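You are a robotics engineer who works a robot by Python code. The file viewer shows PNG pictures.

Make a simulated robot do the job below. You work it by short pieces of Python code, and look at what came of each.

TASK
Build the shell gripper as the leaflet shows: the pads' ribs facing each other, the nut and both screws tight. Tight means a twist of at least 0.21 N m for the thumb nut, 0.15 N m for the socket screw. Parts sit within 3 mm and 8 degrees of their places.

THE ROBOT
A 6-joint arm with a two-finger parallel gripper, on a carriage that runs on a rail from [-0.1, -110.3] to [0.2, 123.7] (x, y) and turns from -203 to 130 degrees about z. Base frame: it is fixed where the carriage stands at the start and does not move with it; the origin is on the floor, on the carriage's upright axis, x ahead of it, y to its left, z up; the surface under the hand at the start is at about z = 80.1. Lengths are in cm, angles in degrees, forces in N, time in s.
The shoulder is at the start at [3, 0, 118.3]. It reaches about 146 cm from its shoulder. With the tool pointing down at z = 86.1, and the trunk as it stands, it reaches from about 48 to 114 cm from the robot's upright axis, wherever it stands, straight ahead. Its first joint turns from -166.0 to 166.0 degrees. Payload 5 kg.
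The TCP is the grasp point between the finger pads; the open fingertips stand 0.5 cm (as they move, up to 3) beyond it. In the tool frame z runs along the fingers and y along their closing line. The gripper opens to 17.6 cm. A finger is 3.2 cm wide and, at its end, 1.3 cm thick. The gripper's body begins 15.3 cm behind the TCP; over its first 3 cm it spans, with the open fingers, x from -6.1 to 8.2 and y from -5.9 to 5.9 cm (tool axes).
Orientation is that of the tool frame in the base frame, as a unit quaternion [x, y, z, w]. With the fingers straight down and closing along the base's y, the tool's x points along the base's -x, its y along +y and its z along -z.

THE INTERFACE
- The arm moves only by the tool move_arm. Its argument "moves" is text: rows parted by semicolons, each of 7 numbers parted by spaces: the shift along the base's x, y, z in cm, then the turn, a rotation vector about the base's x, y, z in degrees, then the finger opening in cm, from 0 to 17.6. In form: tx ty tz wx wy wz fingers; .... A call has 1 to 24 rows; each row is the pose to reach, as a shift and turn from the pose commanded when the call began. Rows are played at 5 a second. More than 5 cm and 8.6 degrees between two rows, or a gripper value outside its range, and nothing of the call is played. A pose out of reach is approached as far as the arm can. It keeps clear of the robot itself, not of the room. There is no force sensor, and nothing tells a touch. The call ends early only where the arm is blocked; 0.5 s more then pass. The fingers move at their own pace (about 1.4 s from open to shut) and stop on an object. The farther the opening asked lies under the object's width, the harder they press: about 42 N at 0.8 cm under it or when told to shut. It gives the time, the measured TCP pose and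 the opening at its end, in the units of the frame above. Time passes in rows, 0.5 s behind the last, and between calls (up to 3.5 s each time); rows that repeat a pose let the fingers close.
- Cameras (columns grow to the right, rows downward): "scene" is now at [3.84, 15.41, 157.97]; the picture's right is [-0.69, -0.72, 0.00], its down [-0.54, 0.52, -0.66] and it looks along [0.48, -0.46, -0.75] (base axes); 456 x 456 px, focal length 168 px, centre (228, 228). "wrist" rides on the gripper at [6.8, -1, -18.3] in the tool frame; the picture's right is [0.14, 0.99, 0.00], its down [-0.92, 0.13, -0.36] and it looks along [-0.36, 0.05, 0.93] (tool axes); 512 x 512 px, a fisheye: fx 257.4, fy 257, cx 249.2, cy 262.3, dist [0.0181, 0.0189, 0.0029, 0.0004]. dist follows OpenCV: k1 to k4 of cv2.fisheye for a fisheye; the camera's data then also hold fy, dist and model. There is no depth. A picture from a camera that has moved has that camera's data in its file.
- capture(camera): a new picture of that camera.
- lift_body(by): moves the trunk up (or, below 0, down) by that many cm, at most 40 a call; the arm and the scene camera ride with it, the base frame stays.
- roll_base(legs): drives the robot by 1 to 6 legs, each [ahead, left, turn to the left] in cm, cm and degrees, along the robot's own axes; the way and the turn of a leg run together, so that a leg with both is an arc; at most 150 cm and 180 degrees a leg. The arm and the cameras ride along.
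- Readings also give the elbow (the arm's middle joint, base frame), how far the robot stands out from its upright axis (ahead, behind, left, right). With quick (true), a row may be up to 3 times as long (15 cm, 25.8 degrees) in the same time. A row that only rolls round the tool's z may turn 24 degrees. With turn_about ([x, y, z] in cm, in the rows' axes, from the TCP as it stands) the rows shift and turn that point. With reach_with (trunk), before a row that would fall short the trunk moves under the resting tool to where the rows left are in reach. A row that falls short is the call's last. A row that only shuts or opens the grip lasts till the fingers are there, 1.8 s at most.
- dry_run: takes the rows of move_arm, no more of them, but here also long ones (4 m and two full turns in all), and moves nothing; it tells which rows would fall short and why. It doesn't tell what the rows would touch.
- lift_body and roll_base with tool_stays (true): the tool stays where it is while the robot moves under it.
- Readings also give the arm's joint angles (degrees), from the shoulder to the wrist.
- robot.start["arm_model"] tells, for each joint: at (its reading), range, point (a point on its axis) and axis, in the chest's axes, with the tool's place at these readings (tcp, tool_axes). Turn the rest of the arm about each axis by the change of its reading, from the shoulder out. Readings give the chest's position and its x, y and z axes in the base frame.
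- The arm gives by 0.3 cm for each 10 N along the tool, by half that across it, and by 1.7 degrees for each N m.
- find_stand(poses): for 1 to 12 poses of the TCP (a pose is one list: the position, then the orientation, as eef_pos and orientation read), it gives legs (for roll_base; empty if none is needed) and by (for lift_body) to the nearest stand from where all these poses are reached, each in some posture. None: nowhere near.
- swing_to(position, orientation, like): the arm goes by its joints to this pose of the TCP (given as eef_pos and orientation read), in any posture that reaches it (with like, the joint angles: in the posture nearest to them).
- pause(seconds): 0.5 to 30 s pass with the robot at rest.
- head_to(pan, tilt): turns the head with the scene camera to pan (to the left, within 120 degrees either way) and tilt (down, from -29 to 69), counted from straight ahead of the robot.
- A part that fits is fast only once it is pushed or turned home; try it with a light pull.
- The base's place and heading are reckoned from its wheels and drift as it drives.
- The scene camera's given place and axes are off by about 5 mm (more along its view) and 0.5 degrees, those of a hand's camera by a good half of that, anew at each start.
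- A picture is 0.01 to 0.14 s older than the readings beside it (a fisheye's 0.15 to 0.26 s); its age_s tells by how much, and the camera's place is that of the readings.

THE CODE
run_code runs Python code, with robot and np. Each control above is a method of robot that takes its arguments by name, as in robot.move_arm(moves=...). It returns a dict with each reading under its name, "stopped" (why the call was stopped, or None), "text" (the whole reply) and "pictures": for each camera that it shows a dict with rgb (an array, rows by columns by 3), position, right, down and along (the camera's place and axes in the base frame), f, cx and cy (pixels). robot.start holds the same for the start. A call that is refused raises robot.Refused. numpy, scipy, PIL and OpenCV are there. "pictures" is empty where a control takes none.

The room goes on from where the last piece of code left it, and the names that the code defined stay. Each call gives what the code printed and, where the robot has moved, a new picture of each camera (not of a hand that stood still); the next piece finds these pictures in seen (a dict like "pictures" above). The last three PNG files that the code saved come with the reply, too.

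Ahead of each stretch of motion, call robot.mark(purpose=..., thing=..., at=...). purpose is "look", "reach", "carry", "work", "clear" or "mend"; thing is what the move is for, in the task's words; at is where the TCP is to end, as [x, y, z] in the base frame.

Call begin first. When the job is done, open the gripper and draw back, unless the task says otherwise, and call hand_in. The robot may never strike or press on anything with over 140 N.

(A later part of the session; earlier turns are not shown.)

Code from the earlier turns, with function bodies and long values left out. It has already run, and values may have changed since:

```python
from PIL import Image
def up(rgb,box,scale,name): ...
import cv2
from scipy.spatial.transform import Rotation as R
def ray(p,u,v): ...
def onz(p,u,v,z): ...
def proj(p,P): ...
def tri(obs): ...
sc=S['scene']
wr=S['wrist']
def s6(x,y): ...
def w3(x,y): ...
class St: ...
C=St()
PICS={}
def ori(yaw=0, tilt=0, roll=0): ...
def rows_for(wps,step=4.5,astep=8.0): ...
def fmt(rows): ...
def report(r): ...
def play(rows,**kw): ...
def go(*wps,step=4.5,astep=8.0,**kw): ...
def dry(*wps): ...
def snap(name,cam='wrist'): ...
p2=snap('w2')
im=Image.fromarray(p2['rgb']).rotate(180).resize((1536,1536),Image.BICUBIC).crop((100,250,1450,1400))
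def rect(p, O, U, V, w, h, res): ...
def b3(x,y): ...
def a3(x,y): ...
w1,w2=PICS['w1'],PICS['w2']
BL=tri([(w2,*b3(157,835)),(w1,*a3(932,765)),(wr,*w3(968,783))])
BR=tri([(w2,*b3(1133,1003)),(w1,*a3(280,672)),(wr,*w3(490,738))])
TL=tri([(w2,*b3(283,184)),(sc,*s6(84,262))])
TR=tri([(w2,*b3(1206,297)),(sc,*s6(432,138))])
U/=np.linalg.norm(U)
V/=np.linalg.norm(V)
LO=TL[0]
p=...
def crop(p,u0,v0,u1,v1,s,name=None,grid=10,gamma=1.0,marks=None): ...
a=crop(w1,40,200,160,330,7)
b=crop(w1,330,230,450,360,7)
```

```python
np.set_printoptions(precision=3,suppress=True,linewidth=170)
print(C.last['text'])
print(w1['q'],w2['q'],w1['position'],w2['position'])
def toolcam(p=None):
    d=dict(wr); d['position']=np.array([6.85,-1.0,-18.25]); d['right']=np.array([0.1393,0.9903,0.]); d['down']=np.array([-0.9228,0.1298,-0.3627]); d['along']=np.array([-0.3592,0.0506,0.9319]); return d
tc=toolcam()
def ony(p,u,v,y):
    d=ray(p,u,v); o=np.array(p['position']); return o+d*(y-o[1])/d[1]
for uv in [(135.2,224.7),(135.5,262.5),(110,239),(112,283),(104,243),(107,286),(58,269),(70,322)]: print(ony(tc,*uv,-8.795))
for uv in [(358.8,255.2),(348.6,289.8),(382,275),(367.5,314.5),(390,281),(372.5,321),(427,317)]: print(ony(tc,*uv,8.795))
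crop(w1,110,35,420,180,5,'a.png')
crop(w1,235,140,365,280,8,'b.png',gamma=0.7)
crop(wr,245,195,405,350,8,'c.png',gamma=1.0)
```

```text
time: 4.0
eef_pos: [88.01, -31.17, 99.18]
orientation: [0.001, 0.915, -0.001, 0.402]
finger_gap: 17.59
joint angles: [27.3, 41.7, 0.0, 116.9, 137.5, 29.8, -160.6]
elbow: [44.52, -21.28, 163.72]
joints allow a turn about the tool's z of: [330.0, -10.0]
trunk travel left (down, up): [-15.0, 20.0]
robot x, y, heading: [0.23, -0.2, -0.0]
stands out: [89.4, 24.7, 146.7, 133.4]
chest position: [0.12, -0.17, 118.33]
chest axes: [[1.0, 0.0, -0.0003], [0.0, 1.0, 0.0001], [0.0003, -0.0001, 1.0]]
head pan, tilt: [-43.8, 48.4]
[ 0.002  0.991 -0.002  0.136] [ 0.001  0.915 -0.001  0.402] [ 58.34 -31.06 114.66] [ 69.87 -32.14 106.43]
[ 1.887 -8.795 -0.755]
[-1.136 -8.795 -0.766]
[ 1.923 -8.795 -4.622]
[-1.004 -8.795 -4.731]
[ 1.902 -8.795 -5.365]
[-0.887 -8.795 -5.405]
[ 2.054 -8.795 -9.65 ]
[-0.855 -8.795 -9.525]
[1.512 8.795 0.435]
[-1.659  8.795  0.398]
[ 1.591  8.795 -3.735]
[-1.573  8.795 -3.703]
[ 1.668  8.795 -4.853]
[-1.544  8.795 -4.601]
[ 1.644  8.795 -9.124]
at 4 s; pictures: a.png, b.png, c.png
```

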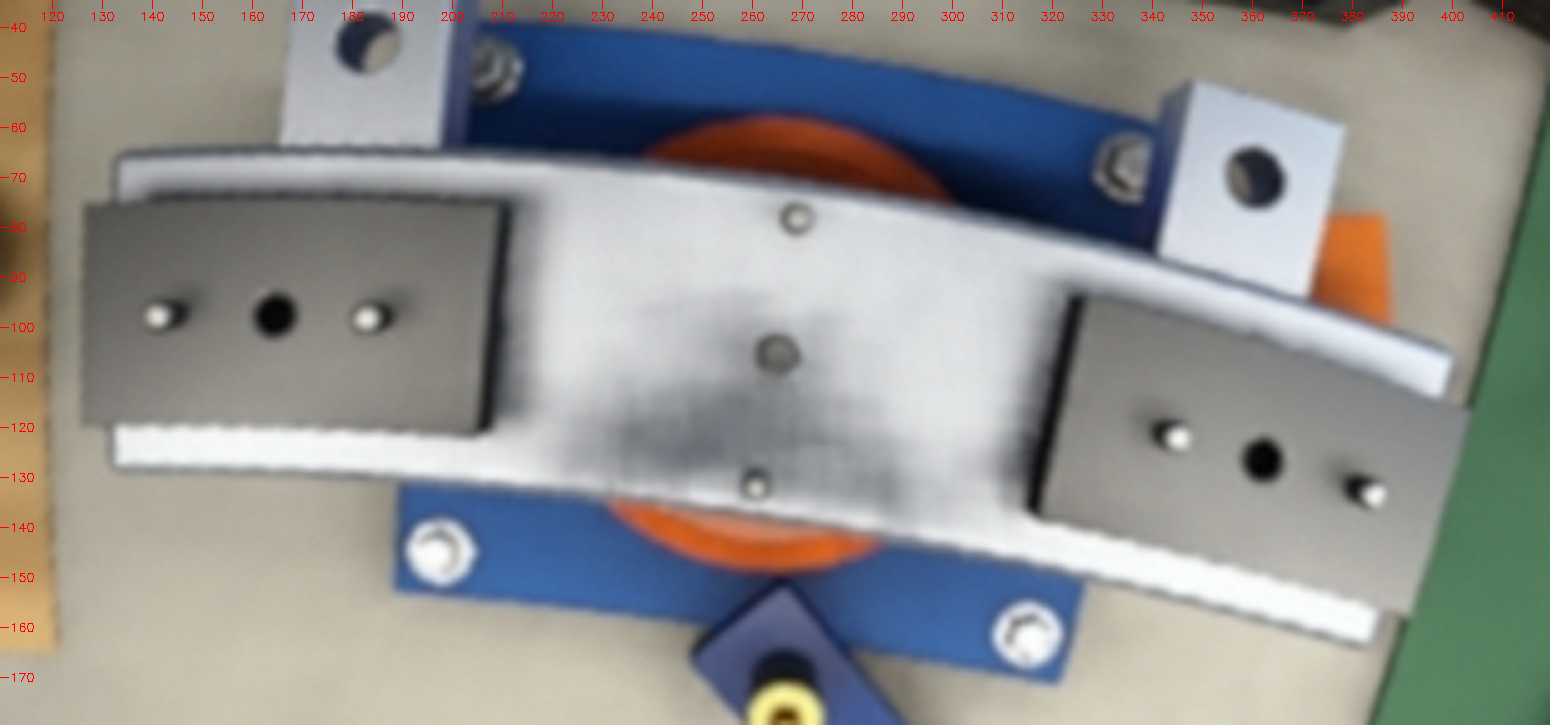

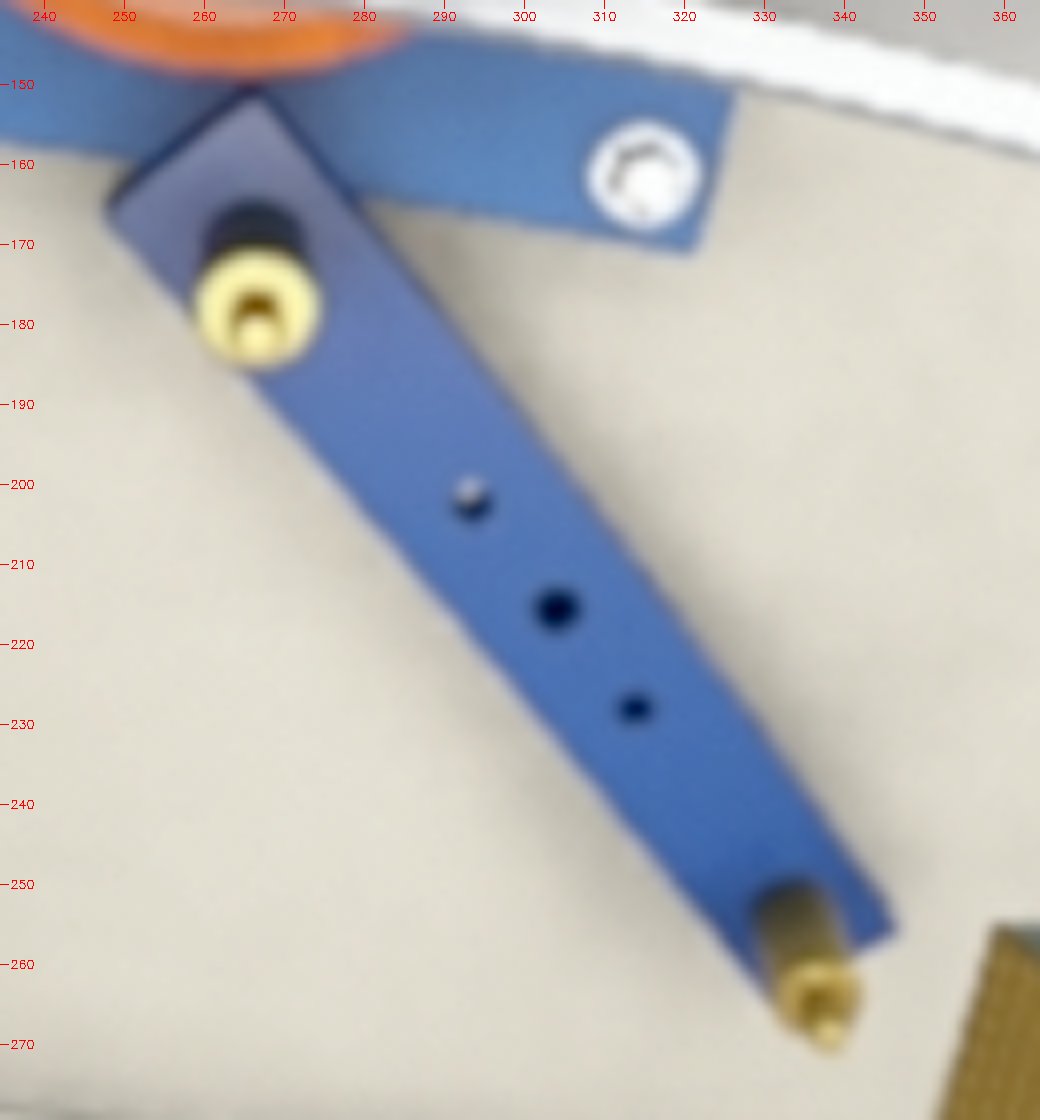

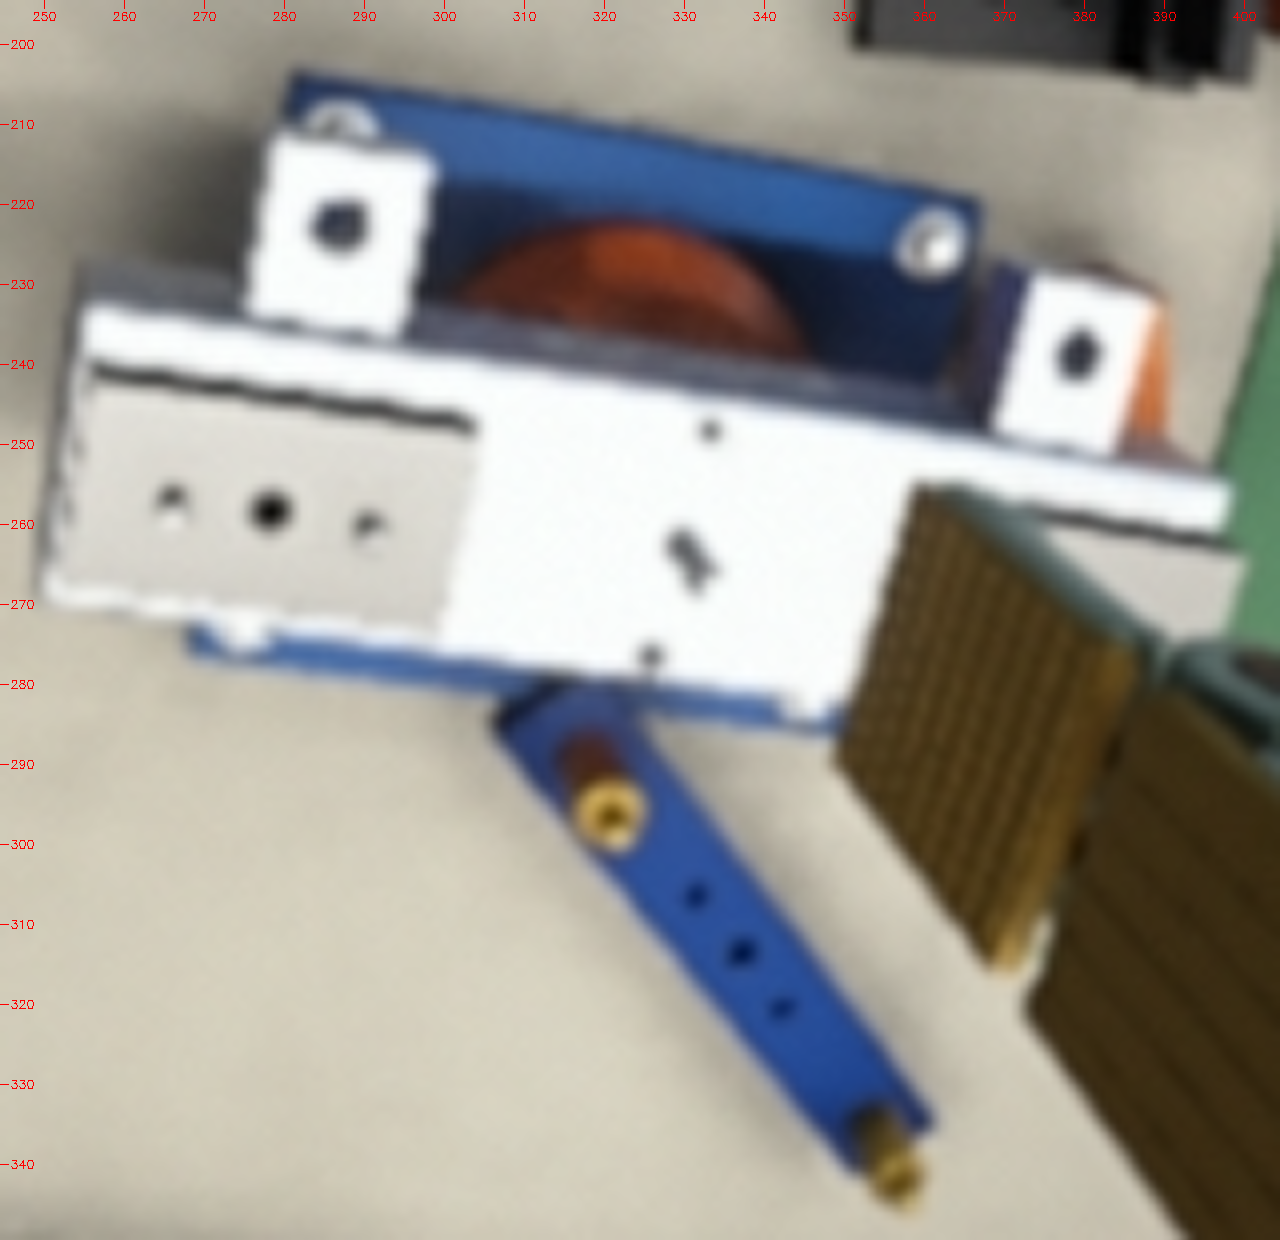

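```python
from scipy.optimize import least_squares
from scipy import ndimage as ndi
def blob(p,u,v,r,sign=-1,ch=None):
    g=p['rgb'].astype(float); g=g.mean(2) if ch is None else g[...,ch]
    for it in range(4):
        a,b=np.meshgrid(np.arange(-r-1.5,r+1.51,.25),np.arange(-r-1.5,r+1.51,.25))
        val=ndi.map_coordinates(g,[v+b,u+a],order=1); rr=np.hypot(a,b)
        ring=(rr>r)&(rr<r+1.5); A=np.c_[np.ones(ring.sum()),a[ring],b[ring]]
        co=np.linalg.lstsq(A,val[ring],rcond=None)[0]
        d=sign*(val-(co[0]+co[1]*a+co[2]*b)); d[rr>r]=0
        w=np.clip(d/d.max()-0.3,0,0.4)
        u+=(w*a).sum()/w.sum(); v+=(w*b).sum()/w.sum()
    return (round(u,2),round(v,2))
RM=np.array([[0.1393,0.9903,0.],[-0.9228,0.1298,-0.3627],[-0.3592,0.0506,0.9319]]).T  # given camera axes in tool frame
RM=R.from_matrix(RM); TG=np.array([6.86,-1.0,-18.26])
def toolpose(p):
    Rc=R.from_matrix(np.array([p['right'],p['down'],p['along']]).T); Rt=Rc*RM.inv()
    return np.array(p['position'])-Rt.apply(TG),Rt
MT=np.zeros(6)
def cam(p,m=None,e=None):
    m=MT if m is None else m
    t,Rt=toolpose(p)
    if e is not None: t=t+e[:3]; Rt=R.from_rotvec(np.radians(e[3:]))*Rt
    M=(Rt*R.from_rotvec(np.radians(m[3:]))*RM).as_matrix()
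    d=dict(p); d['position']=t+Rt.apply(TG+m[:3]); d['right'],d['down'],d['along']=M.T; return d
def tcam(m=None):
    m=MT if m is None else m
    M=(R.from_rotvec(np.radians(m[3:]))*RM).as_matrix()
    d=dict(wr); d['position']=TG+m[:3]; d['right'],d['down'],d['along']=M.T; return d
OBS={}
def ob(name,pic,u,v,s=0.3): OBS.setdefault(name,{})[pic]=(u,v,s)
def obb(name,pic,u,v,r,sign=-1,ch=None,s=0.25):
    uv=blob(PICS[pic],u,v,r,sign,ch); ob(name,pic,*uv,s); return uv
print(obb('holeR','w0',278.3,258.3,4),obb('holeR','w1',164.5,97.6,6))
print(obb('holeL','w1',362.1,126.4,6))
print(obb('blkR','w0',287,222.6,5),obb('blkL','w0',379.2,238.8,4))
ob('blkR','w1',183,43,0.5); ob('blkL','w1',360.6,70.3,0.5)
print(obb('bar0','w0',337.2,313.4,3.2),obb('bar0','w1',304.1,215.5,4))
print(obb('bar1','w0',331.4,306.4,3),obb('bar2','w0',342.2,320.5,3),obb('bar2','w1',313.9,228,3.5))
ob('bar1','w1',293.5,201.9,0.4)
ob('post1','w0',320.6,296.2,0.4); ob('post1','w1',266.7,177.9,0.4)
ob('post2','w0',356.3,341.6,0.5); ob('post2','w1',336.6,264.6,0.5)
ob('pinN','w0',333.3,248.4,0.5); ob('pinN','w1',269,78.3,0.5)
ob('pinF','w0',325.9,276.6,0.5); ob('pinF','w1',260.6,131.6,0.5)
crop(w2,360,0,460,120,8,'a.png',gamma=0.7)
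a=crop(w1,70,60,130,120,8);b=crop(w1,100,250,160,310,8);c=crop(w1,330,270,390,330,8)
d=crop(wr,180,330,240,390,8);e=crop(wr,330,335,390,395,8);f=crop(w2,80,75,140,135,8)
Image.fromarray(np.vstack([np.hstack([a,b,c]),np.hstack([d,e,f])])).save('b.png')
```

```text
(np.float64(278.39), np.float64(258.43)) (np.float64(164.63), np.float64(97.71))
(np.float64(362.11), np.float64(126.66))
(np.float64(287.11), np.float64(222.73)) (np.float64(379.36), np.float64(239.0))
(np.float64(337.31), np.float64(313.61)) (np.float64(304.17), np.float64(215.69))
(np.float64(331.6), np.float64(306.53)) (np.float64(342.28), np.float64(320.6)) (np.float64(313.96), np.float64(228.1))
at 4 s; pictures: a.png, b.png
```

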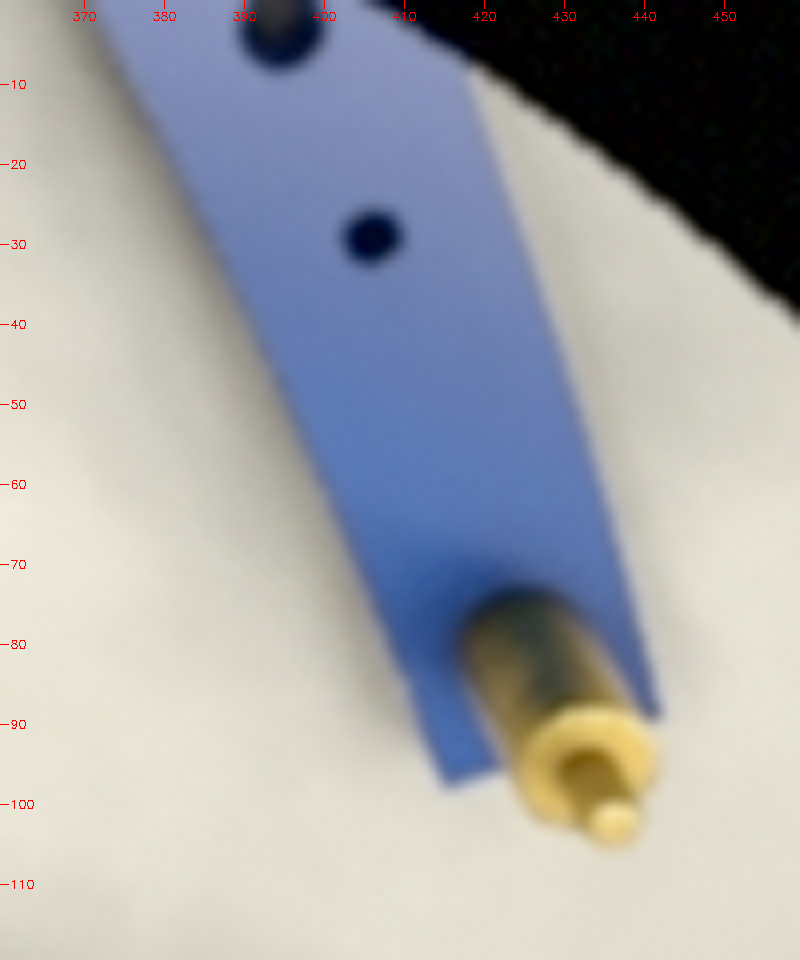

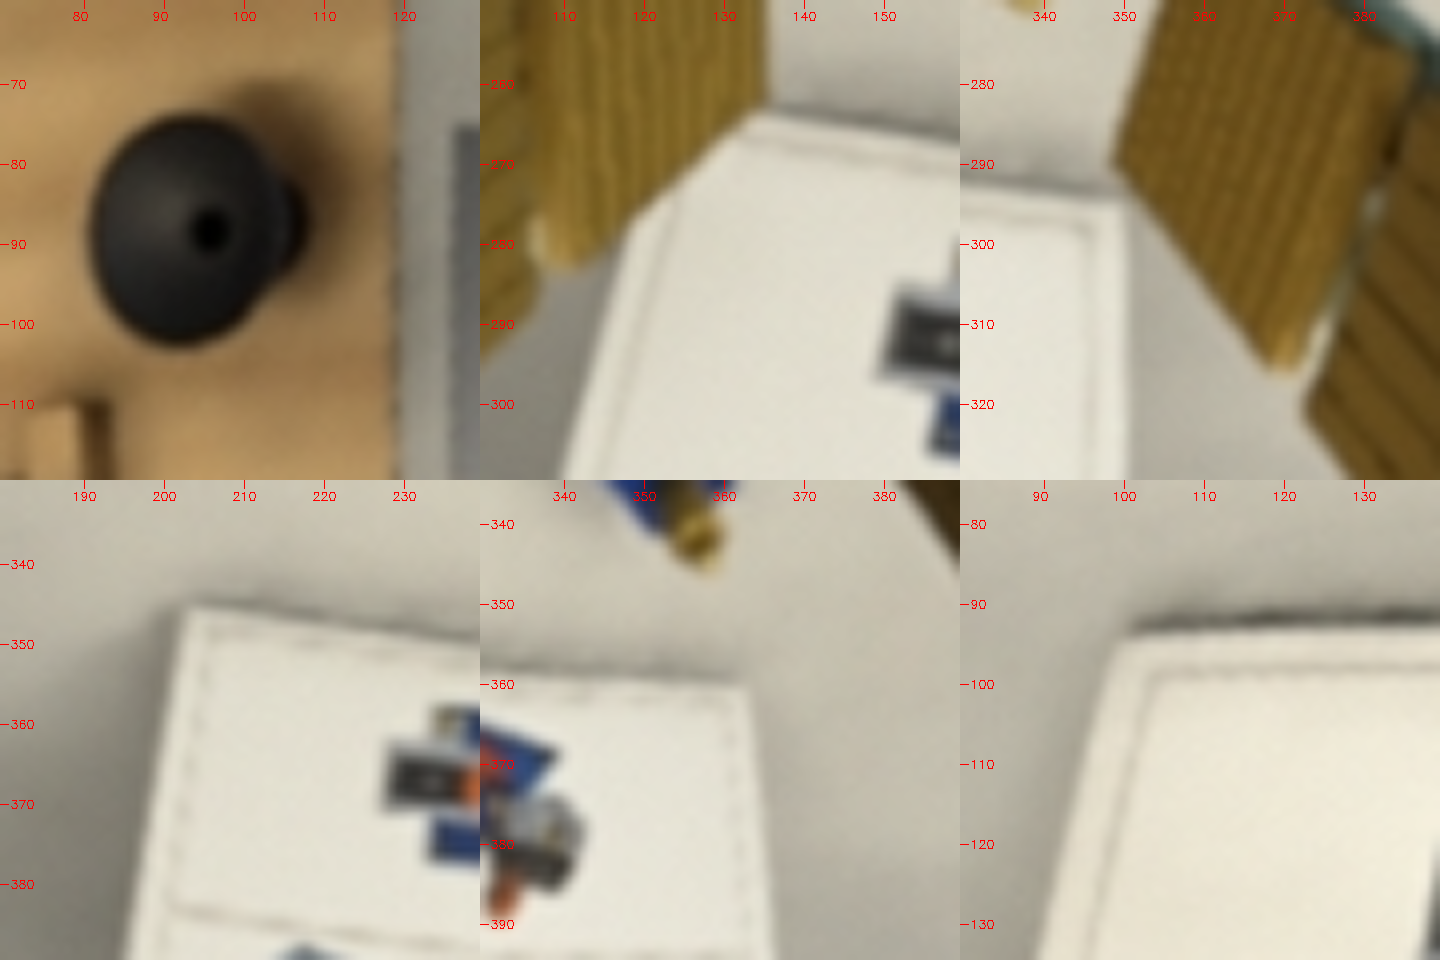

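```python
print(obb('bar2','w2',406,29,5.5))
ob('post2','w2',433.3,95.3,0.5); ob('tip2','w2',436.2,102.2,0.5); ob('tip2','w1',338,268.6,0.5)
ob('cupA','w1',95.8,88.3,0.4); ob('cupA','w0',206.9,227.3,0.4)
ob('leafR','w0',202.8,345.3,0.7); ob('leafR','w2',99.3,94.6,0.7)
ob('leafRi','w0',206,348.3,0.7); ob('leafRi','w2',103.3,99,0.7)
ob('leafLi','w1',345.7,298,0.7); ob('leafL','w1',350.7,295,0.7); ob('leafL','w0',363,360.6,0.7); ob('leafL','w2',*b3(157,835),0.8)
ob('barc3','w2',442.3,89.2,0.6); ob('barc3','w1',346.8,256.2,0.6); ob('barc3','w0',361.3,335.4,0.7)
ob('barc1','w1',247.6,166,0.6); ob('barc1','w0',307,286,0.7)
ob('leafnut','w1',*a3(405,768),0.6); ob('leafnut','w2',*b3(909,896),0.6); ob('leafnut','w0',*w3(621,807),0.6)
FING=[(17.59,(135.2,224.7),(135.5,262.5),(358.8,255.2),(348.6,289.8))]
PE={}
def BA(verbose=True,sp=0.02,sr=0.03):
    global MT,PTS,PE
    names=[n for n in OBS if len(OBS[n])>=2]
    pics=sorted({k for n in names for k in OBS[n]})
    X0=[tri([(cam(PICS[k]),o[0],o[1]) for k,o in OBS[n].items()])[0] for n in names]
    x0=np.r_[MT,np.zeros(6*len(pics)),np.ravel(X0),np.ones(len(FING)),1.58]
    def res(x,show=False):
        m=x[:6]; E=x[6:6+6*len(pics)].reshape(-1,6); o=6+6*len(pics); X=x[o:o+3*len(names)].reshape(-1,3); zt=x[o+3*len(names):-1]; hw=x[-1]
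        cs={k:cam(PICS[k],m,E[i]) for i,k in enumerate(pics)}
        r=[m[:3]/0.3,m[3:]/0.4,E[:,:3].ravel()/sp,E[:,3:].ravel()/sr]
        for n,P in zip(names,X):
            rr=[(proj(cs[k],P)-o_[:2])/o_[2] for k,o_ in OBS[n].items()]
            r+=rr
            if show: print(n,P,{k:np.round(a*OBS[n][k][2],1).tolist() for k,a in zip(OBS[n],rr)})
        t=tcam(m)
        for F,z in zip(FING,zt):
            for uv,(sx,sy) in zip(F[1:],[(1,-1),(-1,-1),(1,1),(-1,1)]):
                if uv is None: continue
                d=proj(t,[sx*hw,sy*F[0]/2,z])-uv; r.append(d/0.5)
                if show: print('  fing',F[0],round(z,3),round(hw,3),d)
        return np.concatenate(r)
    s=least_squares(res,x0,loss='soft_l1',f_scale=2.0)
    MT=s.x[:6]; o=6+6*len(pics)
    PE={k:s.x[6+6*i:12+6*i] for i,k in enumerate(pics)}
    PTS={n:s.x[o+3*i:o+3*i+3] for i,n in enumerate(names)}
    if verbose: res(s.x,True)
    cov=np.linalg.inv(s.jac.T@s.jac); print('MT',MT,'sd',np.sqrt(np.diag(cov))[:6],'cost',s.cost,len(s.fun)-len(s.x))
    if verbose: print(PE)
BA()
for k in ('w0','w1','w2'): t,Rt=toolpose(PICS[k]); print(k,t,PICS[k]['tcp'])
```

```text
(np.float64(406.09), np.float64(29.18))
holeR [ 59.878 -39.544  88.15 ] {'w0': [0.1, -0.1], 'w1': [-0.0, 0.0]}
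blkR [ 54.361 -38.805  85.703] {'w0': [-0.0, 0.0], 'w1': [0.0, -0.0]}
blkL [ 54.442 -21.483  85.887] {'w0': [-0.2, 0.1], 'w1': [0.5, -0.2]}
bar0 [ 74.62  -22.146  79.919] {'w0': [-0.2, 0.3], 'w1': [0.1, -0.2]}
bar1 [ 72.65  -24.207  80.167] {'w0': [-0.0, 0.0], 'w1': [0.0, -0.0]}
bar2 [ 76.421 -20.203  79.887] {'w0': [0.0, 0.2], 'w1': [-0.1, -0.2], 'w2': [0.0, 0.1]}
post1 [ 68.751 -28.64   83.059] {'w0': [0.0, -0.0], 'w1': [-0.0, 0.0]}
post2 [ 80.478 -15.834  82.695] {'w0': [0.4, 0.8], 'w1': [-0.1, -0.5], 'w2': [-0.1, 0.0]}
pinN [ 57.292 -30.182  86.677] {'w0': [0.1, -0.0], 'w1': [-0.0, 0.0]}
pinF [ 62.619 -30.233  86.876] {'w0': [0.0, -0.0], 'w1': [-0.0, 0.0]}
tip2 [ 80.607 -15.76   83.619] {'w2': [-0.0, -0.0], 'w1': [0.0, 0.0]}
cupA [ 58.771 -52.739  79.438] {'w1': [-0.0, 0.0], 'w0': [0.0, -0.0]}
leafR [ 88.67  -51.998  78.948] {'w0': [0.1, -0.3], 'w2': [-0.0, 0.1]}
leafRi [ 88.874 -51.093  79.698] {'w0': [0.1, -0.2], 'w2': [-0.0, 0.1]}
leafL [90.246 -8.386 78.635] {'w1': [-0.3, -0.7], 'w0': [0.1, -0.1], 'w2': [0.1, 0.7]}
barc3 [ 80.621 -13.271  79.815] {'w2': [-0.0, 0.2], 'w1': [-0.2, -0.5], 'w0': [0.4, 0.4]}
barc1 [ 68.446 -31.124  80.098] {'w1': [0.2, -0.3], 'w0': [-0.4, 0.6]}
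leafnut [ 90.848 -40.816  83.28 ] {'w1': [1.0, -0.9], 'w2': [-0.5, 0.3], 'w0': [-0.1, 0.5]}
  fing 17.59 1.337 1.572 [-0.371  0.548]
  fing 17.59 1.337 1.572 [0.316 0.174]
  fing 17.59 1.337 1.572 [ 0.424 -0.481]
  fing 17.59 1.337 1.572 [-0.235 -0.331]
MT [ 0.405  0.363  1.677  0.129 -1.728  0.218] sd [0.078 0.053 0.203 0.143 0.237 0.082] cost 31.288231736080128 34
{'w0': array([ 0.018, -0.004,  0.008,  0.005, -0.034, -0.016]), 'w1': array([-0.034,  0.004, -0.018, -0.003,  0.034,  0.008]), 'w2': array([ 0.01 , -0.001,  0.009,  0.002, -0.007, -0.005])}
w0 [ 52.19  -45.499 110.23 ] [ 52.2  -45.45 110.29]
w1 [ 69.842 -30.172  98.899] [ 69.93 -30.22  98.92]
w2 [ 87.976 -31.21   99.163] [ 88.01 -31.17  99.18]
at 4 s; pictures: none, as the robot has not moved
```

```python
r=robot.capture(camera='wrist'); print(r['text'])
p=r['pictures']['wrist']
for q in (w2,seen['wrist'],p):
    print(q['position'],q['along'],q['age_s'],blob(q,406,29,5.5),blob(q,175,130,3,1,0))
```

```text
taken
[ 69.87 -32.14 106.43] [ 0.93   0.047 -0.364] 0.199 (np.float64(406.09), np.float64(29.18)) (np.float64(174.88), np.float64(129.54))
[ 69.87 -32.14 106.43] [ 0.93   0.047 -0.364] 0.199 (np.float64(406.1), np.float64(29.18)) (np.float64(174.88), np.float64(129.52))
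[ 69.87 -32.14 106.43] [ 0.93   0.047 -0.364] 0.199 (np.float64(406.09), np.float64(29.18)) (np.float64(174.9), np.float64(129.49))
at 4 s; pictures: none, as the robot has not moved
```

```python
r=robot.pause(seconds=0.5); report(r); C.last=r
p=snap('w2b')
for q in (w2,p):
    print(q['position'],q['along'],q['age_s'],blob(q,406,29,5.5),blob(q,175,130,3,1,0)); t,Rt=toolpose(q); print(t,np.degrees((Rt*C.R.inv()).as_rotvec()))
```

```text
t 4.5 pos [87.98, -31.14, 99.21] err [-0.02 -0.14  0.21] rot err [ 0.047  0.203 -0.105] gap 17.59 J [27.3, 41.7, 0.0, 117.0, 137.8, 30.1, -160.8] stopped None
[ 69.87 -32.14 106.43] [ 0.93   0.047 -0.364] 0.199 (np.float64(406.09), np.float64(29.18)) (np.float64(174.88), np.float64(129.54))
[ 87.976 -31.21   99.163] [ 0.055  0.465 -0.244]
[ 69.79 -32.11 106.42] [ 0.932  0.047 -0.36 ] 0.212 (np.float64(407.7), np.float64(27.29)) (np.float64(174.14), np.float64(128.46))
[ 87.928 -31.171  99.236] [ 0.044  0.204 -0.21 ]
at 4 s; pictures: scene, wrist
```

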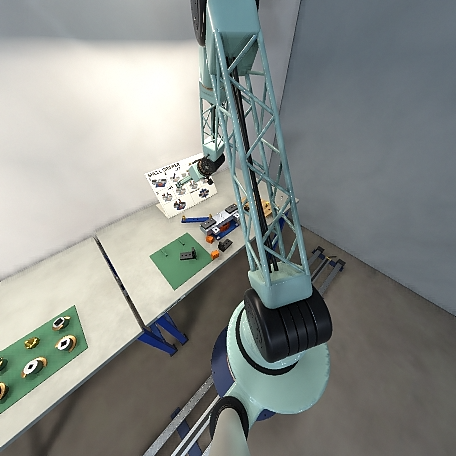

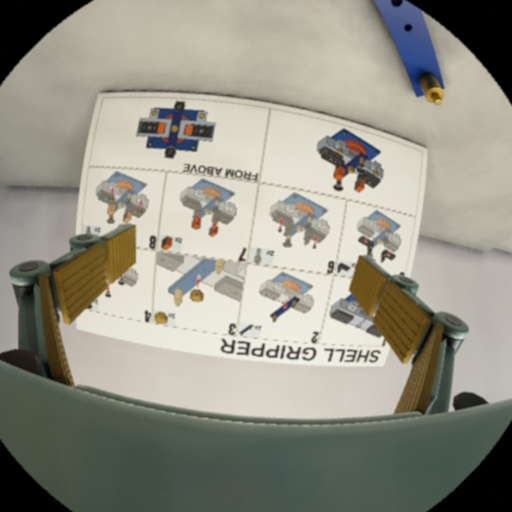

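```python
LOOSE={'w1':(0.25,0.4),'w2':(0.25,0.4)}
def track(pa,pb,u,v,r=6,guess=None):
    a=cv2.cvtColor(pa['rgb'],cv2.COLOR_RGB2GRAY); b=cv2.cvtColor(pb['rgb'],cv2.COLOR_RGB2GRAY)
    g=np.float32([[guess if guess is not None else (u,v)]])
    n,st,er=cv2.calcOpticalFlowPyrLK(a,b,np.float32([[(u,v)]]),g,winSize=(2*r+1,2*r+1),maxLevel=0,flags=cv2.OPTFLOW_USE_INITIAL_FLOW,criteria=(3,50,0.001))
    return n[0,0].astype(float)
w2b=PICS['w2b']
for n in OBS:
    if 'w2' in OBS[n]:
        u,v,s=OBS[n].pop('w2'); uv=track(w2,w2b,u,v); ob(n,'w2b',*uv,s); print(n,uv-[u,v])
def BA(verbose=True,sp=0.02,sr=0.03,only=None):
    global MT,PTS,PE
    names=[n for n in OBS if len(OBS[n])>=2]
    pics=sorted({k for n in names for k in OBS[n]})
    SG=np.array([[LOOSE.get(k,(sp,sr))[0]]*3+[LOOSE.get(k,(sp,sr))[1]]*3 for k in pics])
    X0=[tri([(cam(PICS[k]),o[0],o[1]) for k,o in OBS[n].items()])[0] for n in names]
    x0=np.r_[MT,np.zeros(6*len(pics)),np.ravel(X0),np.ones(len(FING)),1.58]
    TP={k:toolpose(PICS[k]) for k in pics}
    idx={k:[i for i,n in enumerate(names) if k in OBS[n]] for k in pics}
    UV={k:np.array([OBS[names[i]][k] for i in idx[k]]) for k in pics}
    def res(x,show=False):
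        m=x[:6]; E=x[6:6+6*len(pics)].reshape(-1,6); o=6+6*len(pics); X=x[o:o+3*len(names)].reshape(-1,3); zt=x[o+3*len(names):-1]; hw=x[-1]
        r=[m[:3]/0.3,m[3:]/0.35,(E/SG).ravel(),[(zt[0]-0.5)/0.1]]
        Mm=(R.from_rotvec(np.radians(m[3:]))*RM).as_matrix(); RE=R.from_rotvec(np.radians(E[:,3:])).as_matrix()
        out={}
        for i,k in enumerate(pics):
            Rt=RE[i]@TP[k][1].as_matrix(); d=dict(wr); d['position']=TP[k][0]+E[i,:3]+Rt@(TG+m[:3]); d['right'],d['down'],d['along']=(Rt@Mm).T
            e=proj(d,X[idx[k]])-UV[k][:,:2]; r.append((e/UV[k][:,2:]).ravel())
            if show:
                for j,a in zip(idx[k],e): out.setdefault(names[j],{})[k]=np.round(a,1).tolist()
        if show:
            for n,P in zip(names,X):
                if only is None or any(n.startswith(o_) for o_ in only): print(n,P,out[n])
        t=tcam(m)
        for F,z in zip(FING,zt):
            for uv,(sx,sy) in zip(F[1:],[(1,-1),(-1,-1),(1,1),(-1,1)]):
                if uv is None: continue
                d=proj(t,[sx*hw,sy*F[0]/2,z])-uv; r.append(d/0.5)
                if show and only is None: print('  fing',F[0],round(z,3),round(hw,3),d)
        return np.concatenate(r)
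    s=least_squares(res,x0,loss='soft_l1',f_scale=2.0)
    MT=s.x[:6]; o=6+6*len(pics)
    PE={k:s.x[6+6*i:12+6*i] for i,k in enumerate(pics)}
    PTS={n:s.x[o+3*i:o+3*i+3] for i,n in enumerate(names)}
    if verbose: res(s.x,True)
    cov=np.linalg.inv(s.jac.T@s.jac); print('MT',MT,'sd',np.sqrt(np.diag(cov))[:6],'cost',s.cost,len(s.fun)-len(s.x))
    if verbose and only is None: print(PE)
BA()
```

```text
bar2 [ 1.656 -1.985]
post2 [ 2.041 -0.746]
tip2 [2.431 0.189]
leafR [-1.468 -0.774]
leafRi [38.185 -1.347]
leafL [1.182 0.166]
barc3 [2.798 0.329]
leafnut [-0.666 -1.215]
holeR [ 59.071 -39.568  89.789] {'w0': [-0.0, 0.0], 'w1': [0.0, -0.0]}
blkR [ 53.589 -38.867  87.571] {'w0': [-0.0, 0.0], 'w1': [0.0, -0.0]}
blkL [ 53.575 -21.88   87.779] {'w0': [-0.1, 0.0], 'w1': [0.2, -0.1]}
bar0 [ 73.107 -22.434  81.579] {'w0': [-0.1, 0.1], 'w1': [0.1, -0.1]}
bar1 [ 71.227 -24.457  81.845] {'w0': [0.1, -0.1], 'w1': [-0.1, 0.1]}
bar2 [ 74.911 -20.515  81.391] {'w0': [-0.1, -0.1], 'w1': [-0.3, -0.1], 'w2b': [0.2, 0.1]}
post1 [ 67.548 -28.8    84.662] {'w0': [0.1, -0.1], 'w1': [-0.0, 0.1]}
post2 [ 78.917 -16.194  84.109] {'w0': [0.5, 0.6], 'w1': [0.0, -0.2], 'w2b': [-0.2, -0.1]}
pinN [ 56.437 -30.389  88.43 ] {'w0': [0.1, -0.1], 'w1': [-0.1, 0.1]}
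pinF [ 61.673 -30.405  88.483] {'w0': [0.0, -0.0], 'w1': [-0.0, 0.0]}
tip2 [ 79.085 -16.089  85.06 ] {'w1': [0.4, 0.7], 'w2b': [-0.1, -0.4]}
cupA [ 57.82  -52.417  81.368] {'w0': [0.0, -0.0], 'w1': [-0.0, 0.0]}
leafR [ 87.051 -51.553  80.436] {'w0': [-0.2, 0.5], 'w2b': [0.1, -0.2]}
leafRi [ 95.476 -51.58   69.846] {'w0': [0.6, -4.2], 'w2b': [-0.2, 1.0]}
leafL [88.471 -8.723 79.803] {'w0': [0.1, -0.2], 'w1': [-0.1, 0.0], 'w2b': [-0.0, 0.1]}
barc3 [ 78.981 -13.634  81.377] {'w0': [0.7, 0.4], 'w1': [0.2, 0.3], 'w2b': [-0.3, -0.4]}
barc1 [ 67.176 -31.224  81.782] {'w0': [-0.4, 0.5], 'w1': [0.2, -0.2]}
leafnut [ 89.278 -40.634  84.378] {'w0': [-0.2, 0.7], 'w1': [0.4, -0.1], 'w2b': [-0.2, -0.2]}
  fing 17.59 0.406 1.563 [0.064 0.137]
  fing 17.59 0.406 1.563 [ 0.18  -0.101]
  fing 17.59 0.406 1.563 [ 0.12  -0.084]
  fing 17.59 0.406 1.563 [-0.338  0.029]
MT [ 0.016  0.203  0.578 -0.173 -0.482 -0.107] sd [0.065 0.055 0.128 0.145 0.2   0.084] cost 23.192414007371863 35
{'w0': array([ 0.002,  0.   ,  0.002,  0.004, -0.004,  0.   ]), 'w1': array([-0.345, -0.12 , -0.009, -0.028,  0.478, -0.019]), 'w2b': array([-0.001,  0.001, -0.002, -0.002, -0.002, -0.002])}
at 4 s; pictures: none, as the robot has not moved
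```

```python
del OBS['leafRi']
LOG=[]
def look(name,wait=0.5):
    r=robot.pause(seconds=wait); C.last=r
    p=snap(name); t,Rt=toolpose(p)
    LOG.append((name,C.p.copy(),t,p['tcp']))
    print(name,'tool',t,'-cmd',t-C.p,'read-tool',p['tcp']-t,'rot',np.degrees((Rt*C.R.inv()).as_rotvec()),'gap',r['finger_gap'],'J',r['joint angles'])
    return p
robot.mark(purpose='reach',thing='blue bar',at=[73.1,-22.4,83.6])
go(([80,-28,98],ori(0,24),14),([75,-24,95],ori(18,6),10))
p=look('w3')
go(([73.1,-22.4,88.5],ori(48,0),5))
p=look('w4')
crop(PICS['w3'],60,0,512,330,3.5,'a.png',grid=20)
crop(PICS['w4'],40,0,460,360,3.5,'b.png',grid=20)
```

```text
t 7.3 pos [75.02, -24.14, 94.89] err [ 0.02 -0.14 -0.11] rot err [ 0.028 -0.265 -0.135] gap 9.99 J [20.2, 39.2, 0.0, 109.2, 8.3, 27.0, -45.3] stopped None
w3 tool [ 74.963 -23.912  94.929] -cmd [-0.037  0.088 -0.071] read-tool [ 0.047 -0.238 -0.029] rot [ 0.158 -0.082 -0.209] gap 9.99 J [20.2, 39.2, 0.0, 109.1, 8.3, 27.0, -45.4]
t 9.0 pos [72.89, -22.3, 88.42] err [-0.21  0.1  -0.08] rot err [ 0.093 -0.209  0.309] gap 5.05 J [17.7, 44.1, 0.0, 109.5, 0.2, 26.3, -66.2] stopped None
w4 tool [ 73.091 -22.166  88.33 ] -cmd [-0.009  0.234 -0.17 ] read-tool [-0.181 -0.124  0.07 ] rot [ 0.014 -0.277  0.04 ] gap 5.05 J [17.7, 44.1, 0.0, 109.5, 0.2, 26.3, -66.1]
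at 9 s; pictures: scene, wrist, a.png, b.png
```

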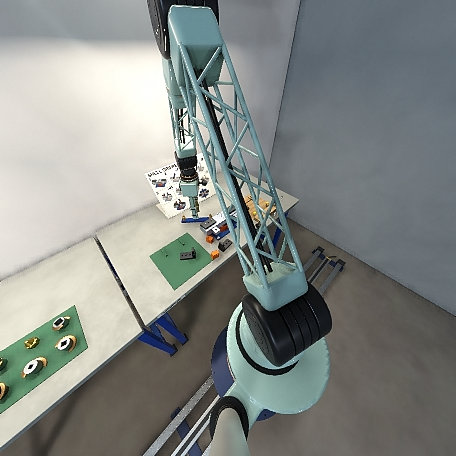

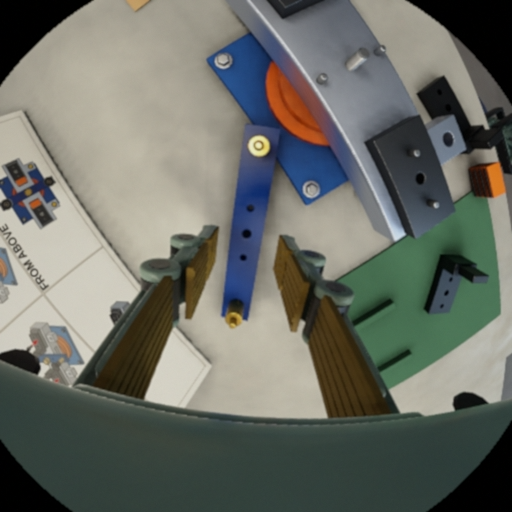

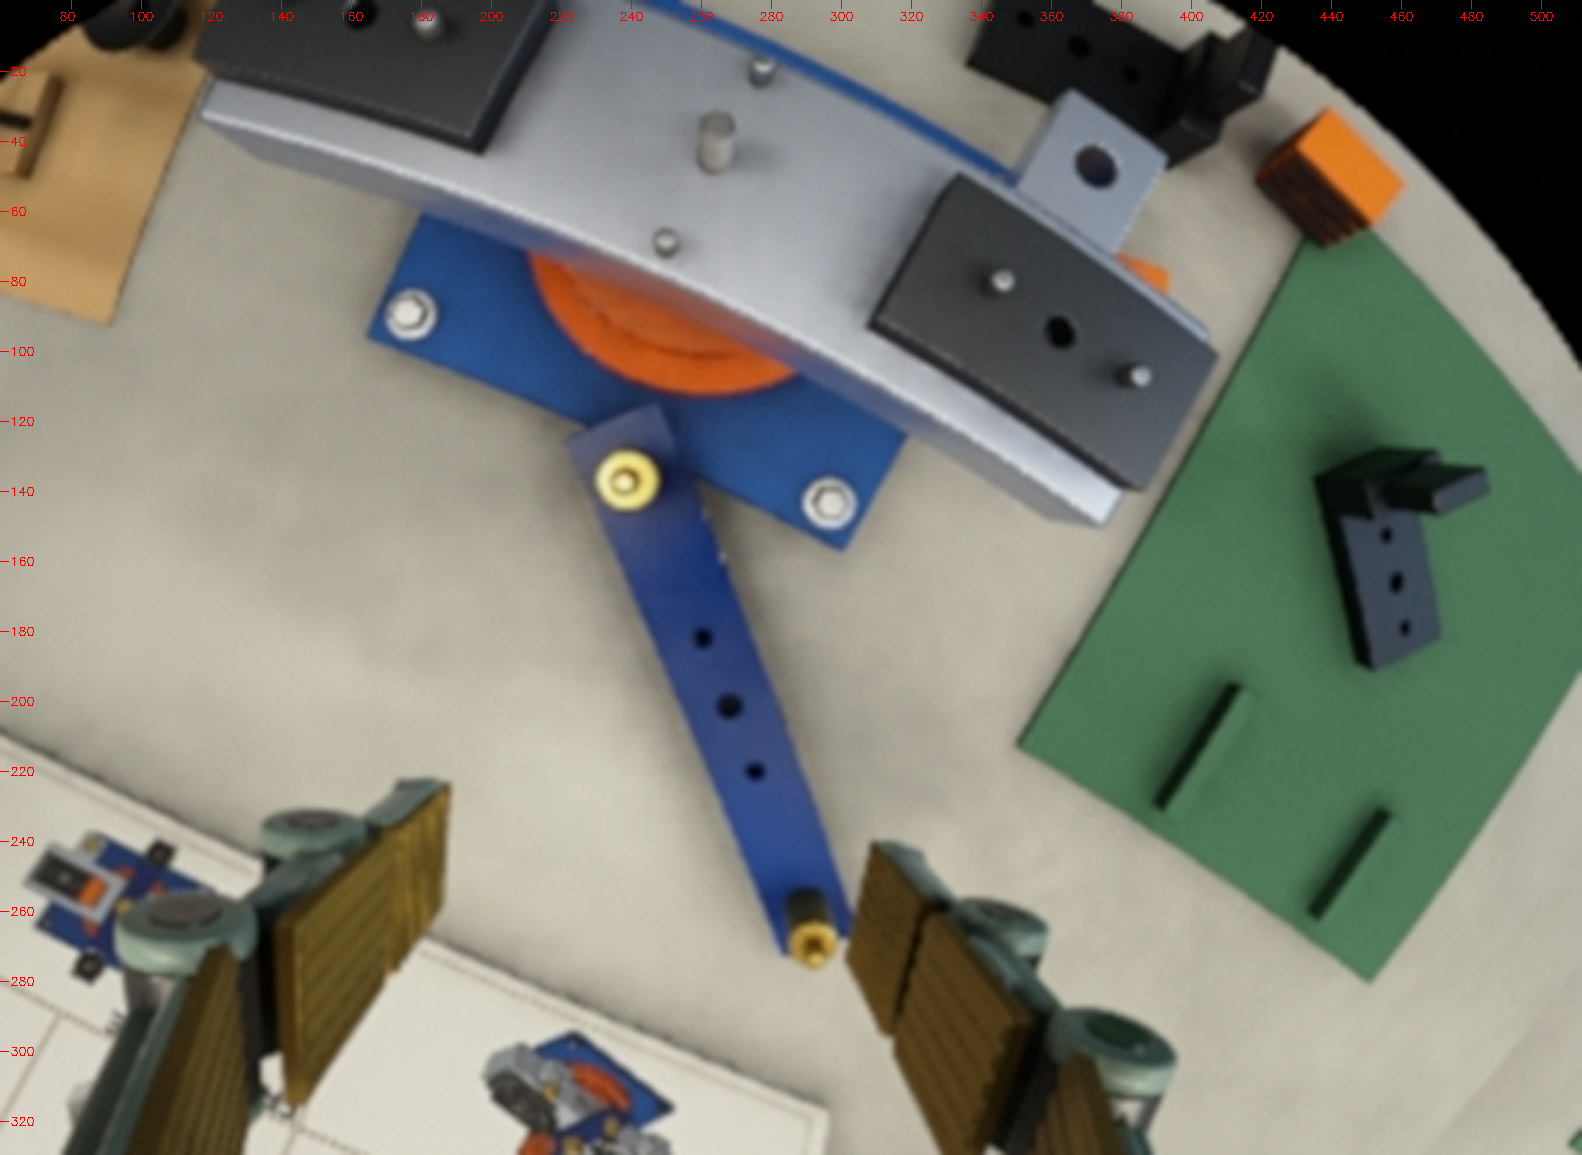

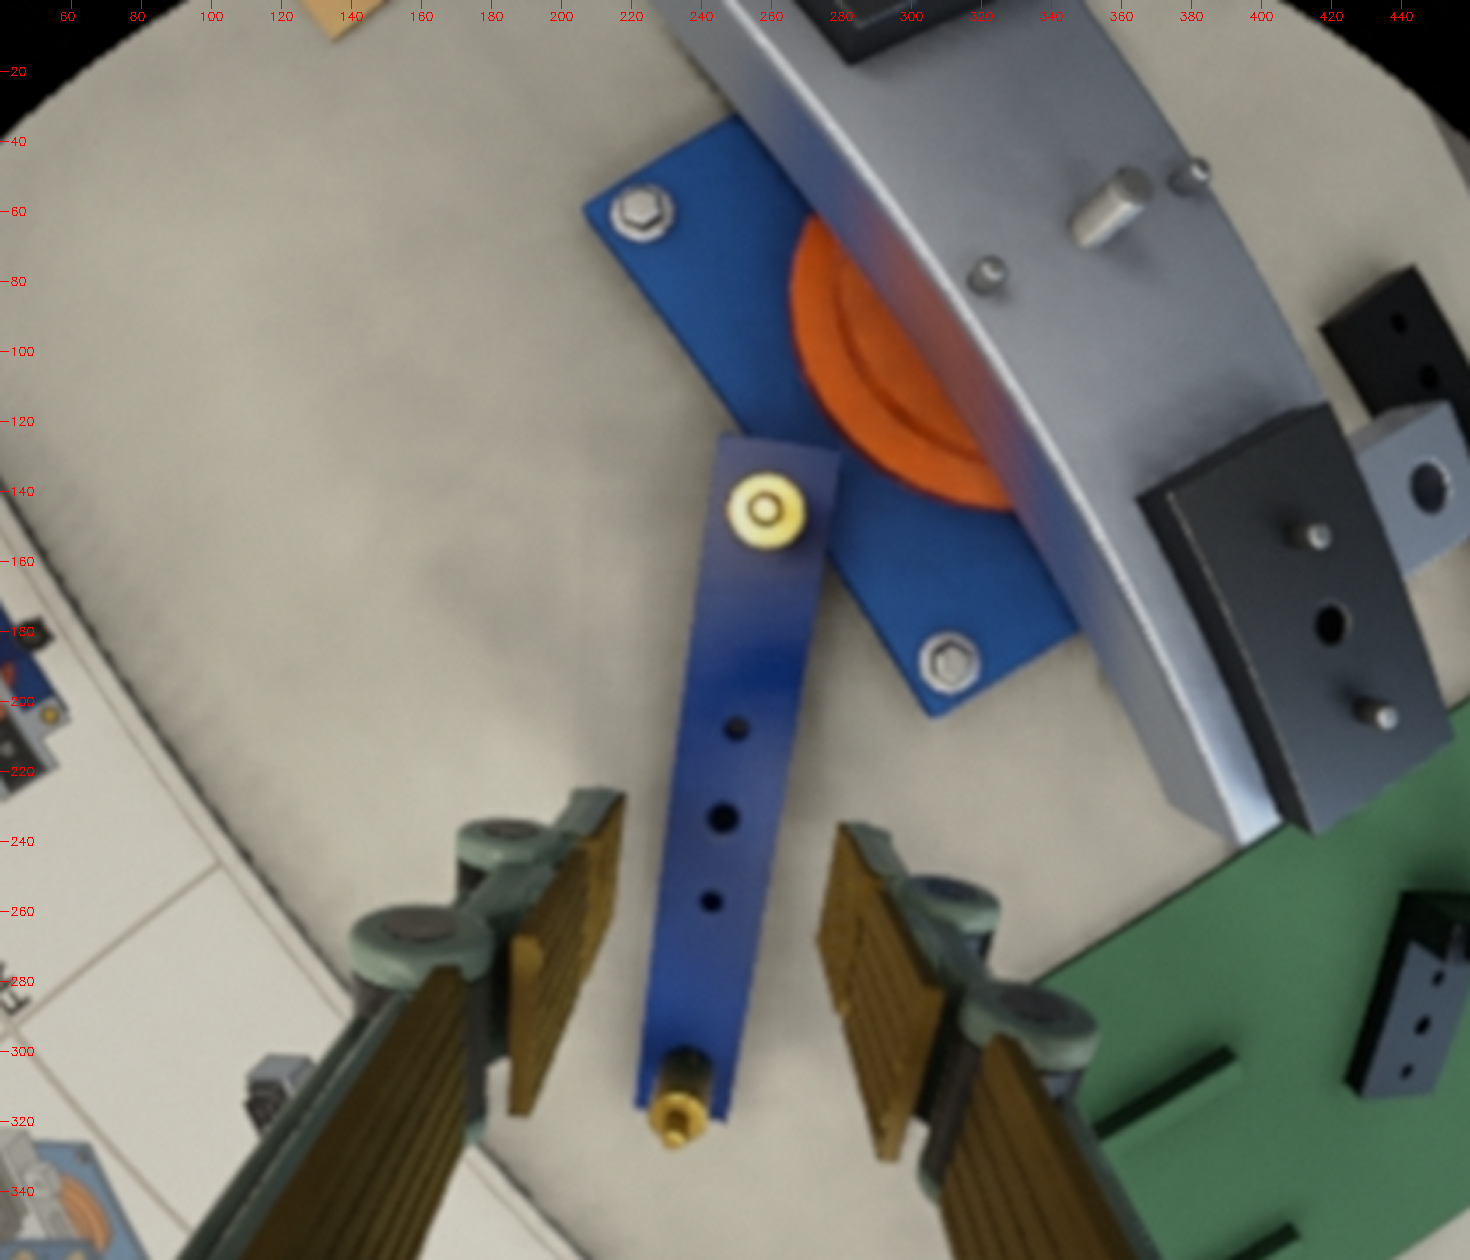

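```python
def g3(x,y): return (60+x/3.5-.5,y/3.5-.5)
def g4(x,y): return (40+x/3.5-.5,y/3.5-.5)
for n,a,b,r in [('bar0',(730,706),(723,818),5.5),('bar1',(703,638),(737,728),4.5),('bar2',(755,771),(712,902),4.5),('holeL',(1060,332),(1331,625),7)]:
    print(n,obb(n,'w3',*g3(*a),r),obb(n,'w4',*g4(*b),r+0.5))
obb('blkL','w3',*g3(1096,166),8,s=0.5); ob('blkL','w4',*g4(1431,487),0.6)
ob('post1','w3',*g3(628,480),0.4); ob('post1','w4',*g4(767,511),0.4)
ob('tip1','w3',*g3(624,481),0.4); ob('tip1','w4',*g4(765,509),0.4); ob('tip1','w1',266.6,181.4,0.5)
ob('post2','w3',*g3(813,944),0.5); ob('post2','w4',*g4(678,1118),0.5)
ob('tip2','w3',*g3(816,959),0.5); ob('tip2','w4',*g4(675,1138),0.5)
ob('barc1','w3',*g3(566,441),0.6); ob('barc1','w4',*g4(720,434),0.6)
ob('barc2','w3',*g3(660,402),0.6); ob('barc2','w4',*g4(841,452),0.6)
ob('barc3','w4',*g4(727,1122),0.6); ob('barc4','w4',*g4(636,1108),0.6); ob('barc4','w3',*g3(783,957),0.6)
ob('boltR','w3',*g3(410,313),0.4); ob('boltR','w4',*g4(641,210),0.4); ob('boltR','w1',196.8,145.2,0.5)
ob('boltL','w3',*g3(830,503),0.4); ob('boltL','w4',*g4(952,662),0.4); ob('boltL','w1',315.6,162,0.5)
ob('plateR','w3',*g3(366,335),0.6); ob('plateR','w4',*g4(582,207),0.6); ob('plateR','w1',188,152.6,0.6)
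ob('plateL','w3',*g3(843,551),0.6); ob('plateL','w4',*g4(933,718),0.6); ob('plateL','w1',321.3,171.6,0.6)
ob('board','w3',*g3(110,324),0.6); ob('board','w4',*g4(334,41),0.6); ob('board','w0',215.6,279,0.6); ob('board','w1',121,164.5,0.7)
ob('matc','w3',*g3(1017,745),0.6); ob('matc','w1',*a3(1007,490),0.7)
ob('matd','w3',*g3(1370,983),0.6); ob('matd','w1',*a3(1326,578),0.7); ob('matd','w0',451.3,307.3,0.7)
ob('pinLi','w3',*g3(1003,280),0.4); ob('pinLi','w4',*g4(1318,536),0.4); ob('pinLi','w1',345.2,122.1,0.4)
ob('pinLo','w3',*g3(1141,376),0.4); ob('pinLo','w4',*g4(1386,717),0.4); ob('pinLo','w1',384.2,133.5,0.4)
ob('pinRi','w1',182.9,98.2,0.4); ob('pinRo','w1',141.1,97.8,0.4); ob('pinRi','w3',*g3(427,22),0.7)
ob('stud','w1',264.9,105.5,0.4)
for n,a,b,c in [('fA1',(1386,535),(1438,978),None),('fA0',(1397,582),(1423,1025),None),('fA2',(1405,628),(1406,1071),None)]:
    obb(n,'w3',*g3(*a),3.3); obb(n,'w4',*g4(*b),3.3)
ob('fA0','w0',436.7,252,0.4); ob('fA2','w0',439.8,257.9,0.4)
ob('fB2','w3',*g3(1026,19),0.5); ob('fB0','w3',*g3(1079,46),0.5); ob('fB1','w3',*g3(1131,73),0.5)
ob('fB2','w4',*g4(1399,322),0.5); ob('fB0','w4',*g4(1429,376),0.5)
obb('fB2','w0',359.5,191.7,3); obb('fB0','w0',368.9,192.4,3); obb('fB1','w0',378.1,193.2,3)
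del OBS['leafL']
w3p,w4=PICS['w3'],PICS['w4']
a=crop(w3p,235,5,295,80,10); b=crop(w4,310,30,395,105,10)
Image.fromarray(np.hstack([a,b])).save('a.png')
a=crop(w3p,160,210,200,290,10); b=crop(w3p,290,210,330,290,10);c=crop(w4,195,210,300,290,10)
Image.fromarray(np.hstack([a,b,c])).save('b.png')
```

```text
bar0 (np.float64(268.05), np.float64(201.45)) (np.float64(246.31), np.float64(233.32))
bar1 (np.float64(260.4), np.float64(181.91)) (np.float64(249.87), np.float64(208.18))
bar2 (np.float64(275.31), np.float64(219.97)) (np.float64(242.8), np.float64(257.18))
holeL (np.float64(362.45), np.float64(94.72)) (np.float64(419.47), np.float64(178.4))
at 9 s; pictures: a.png, b.png
```

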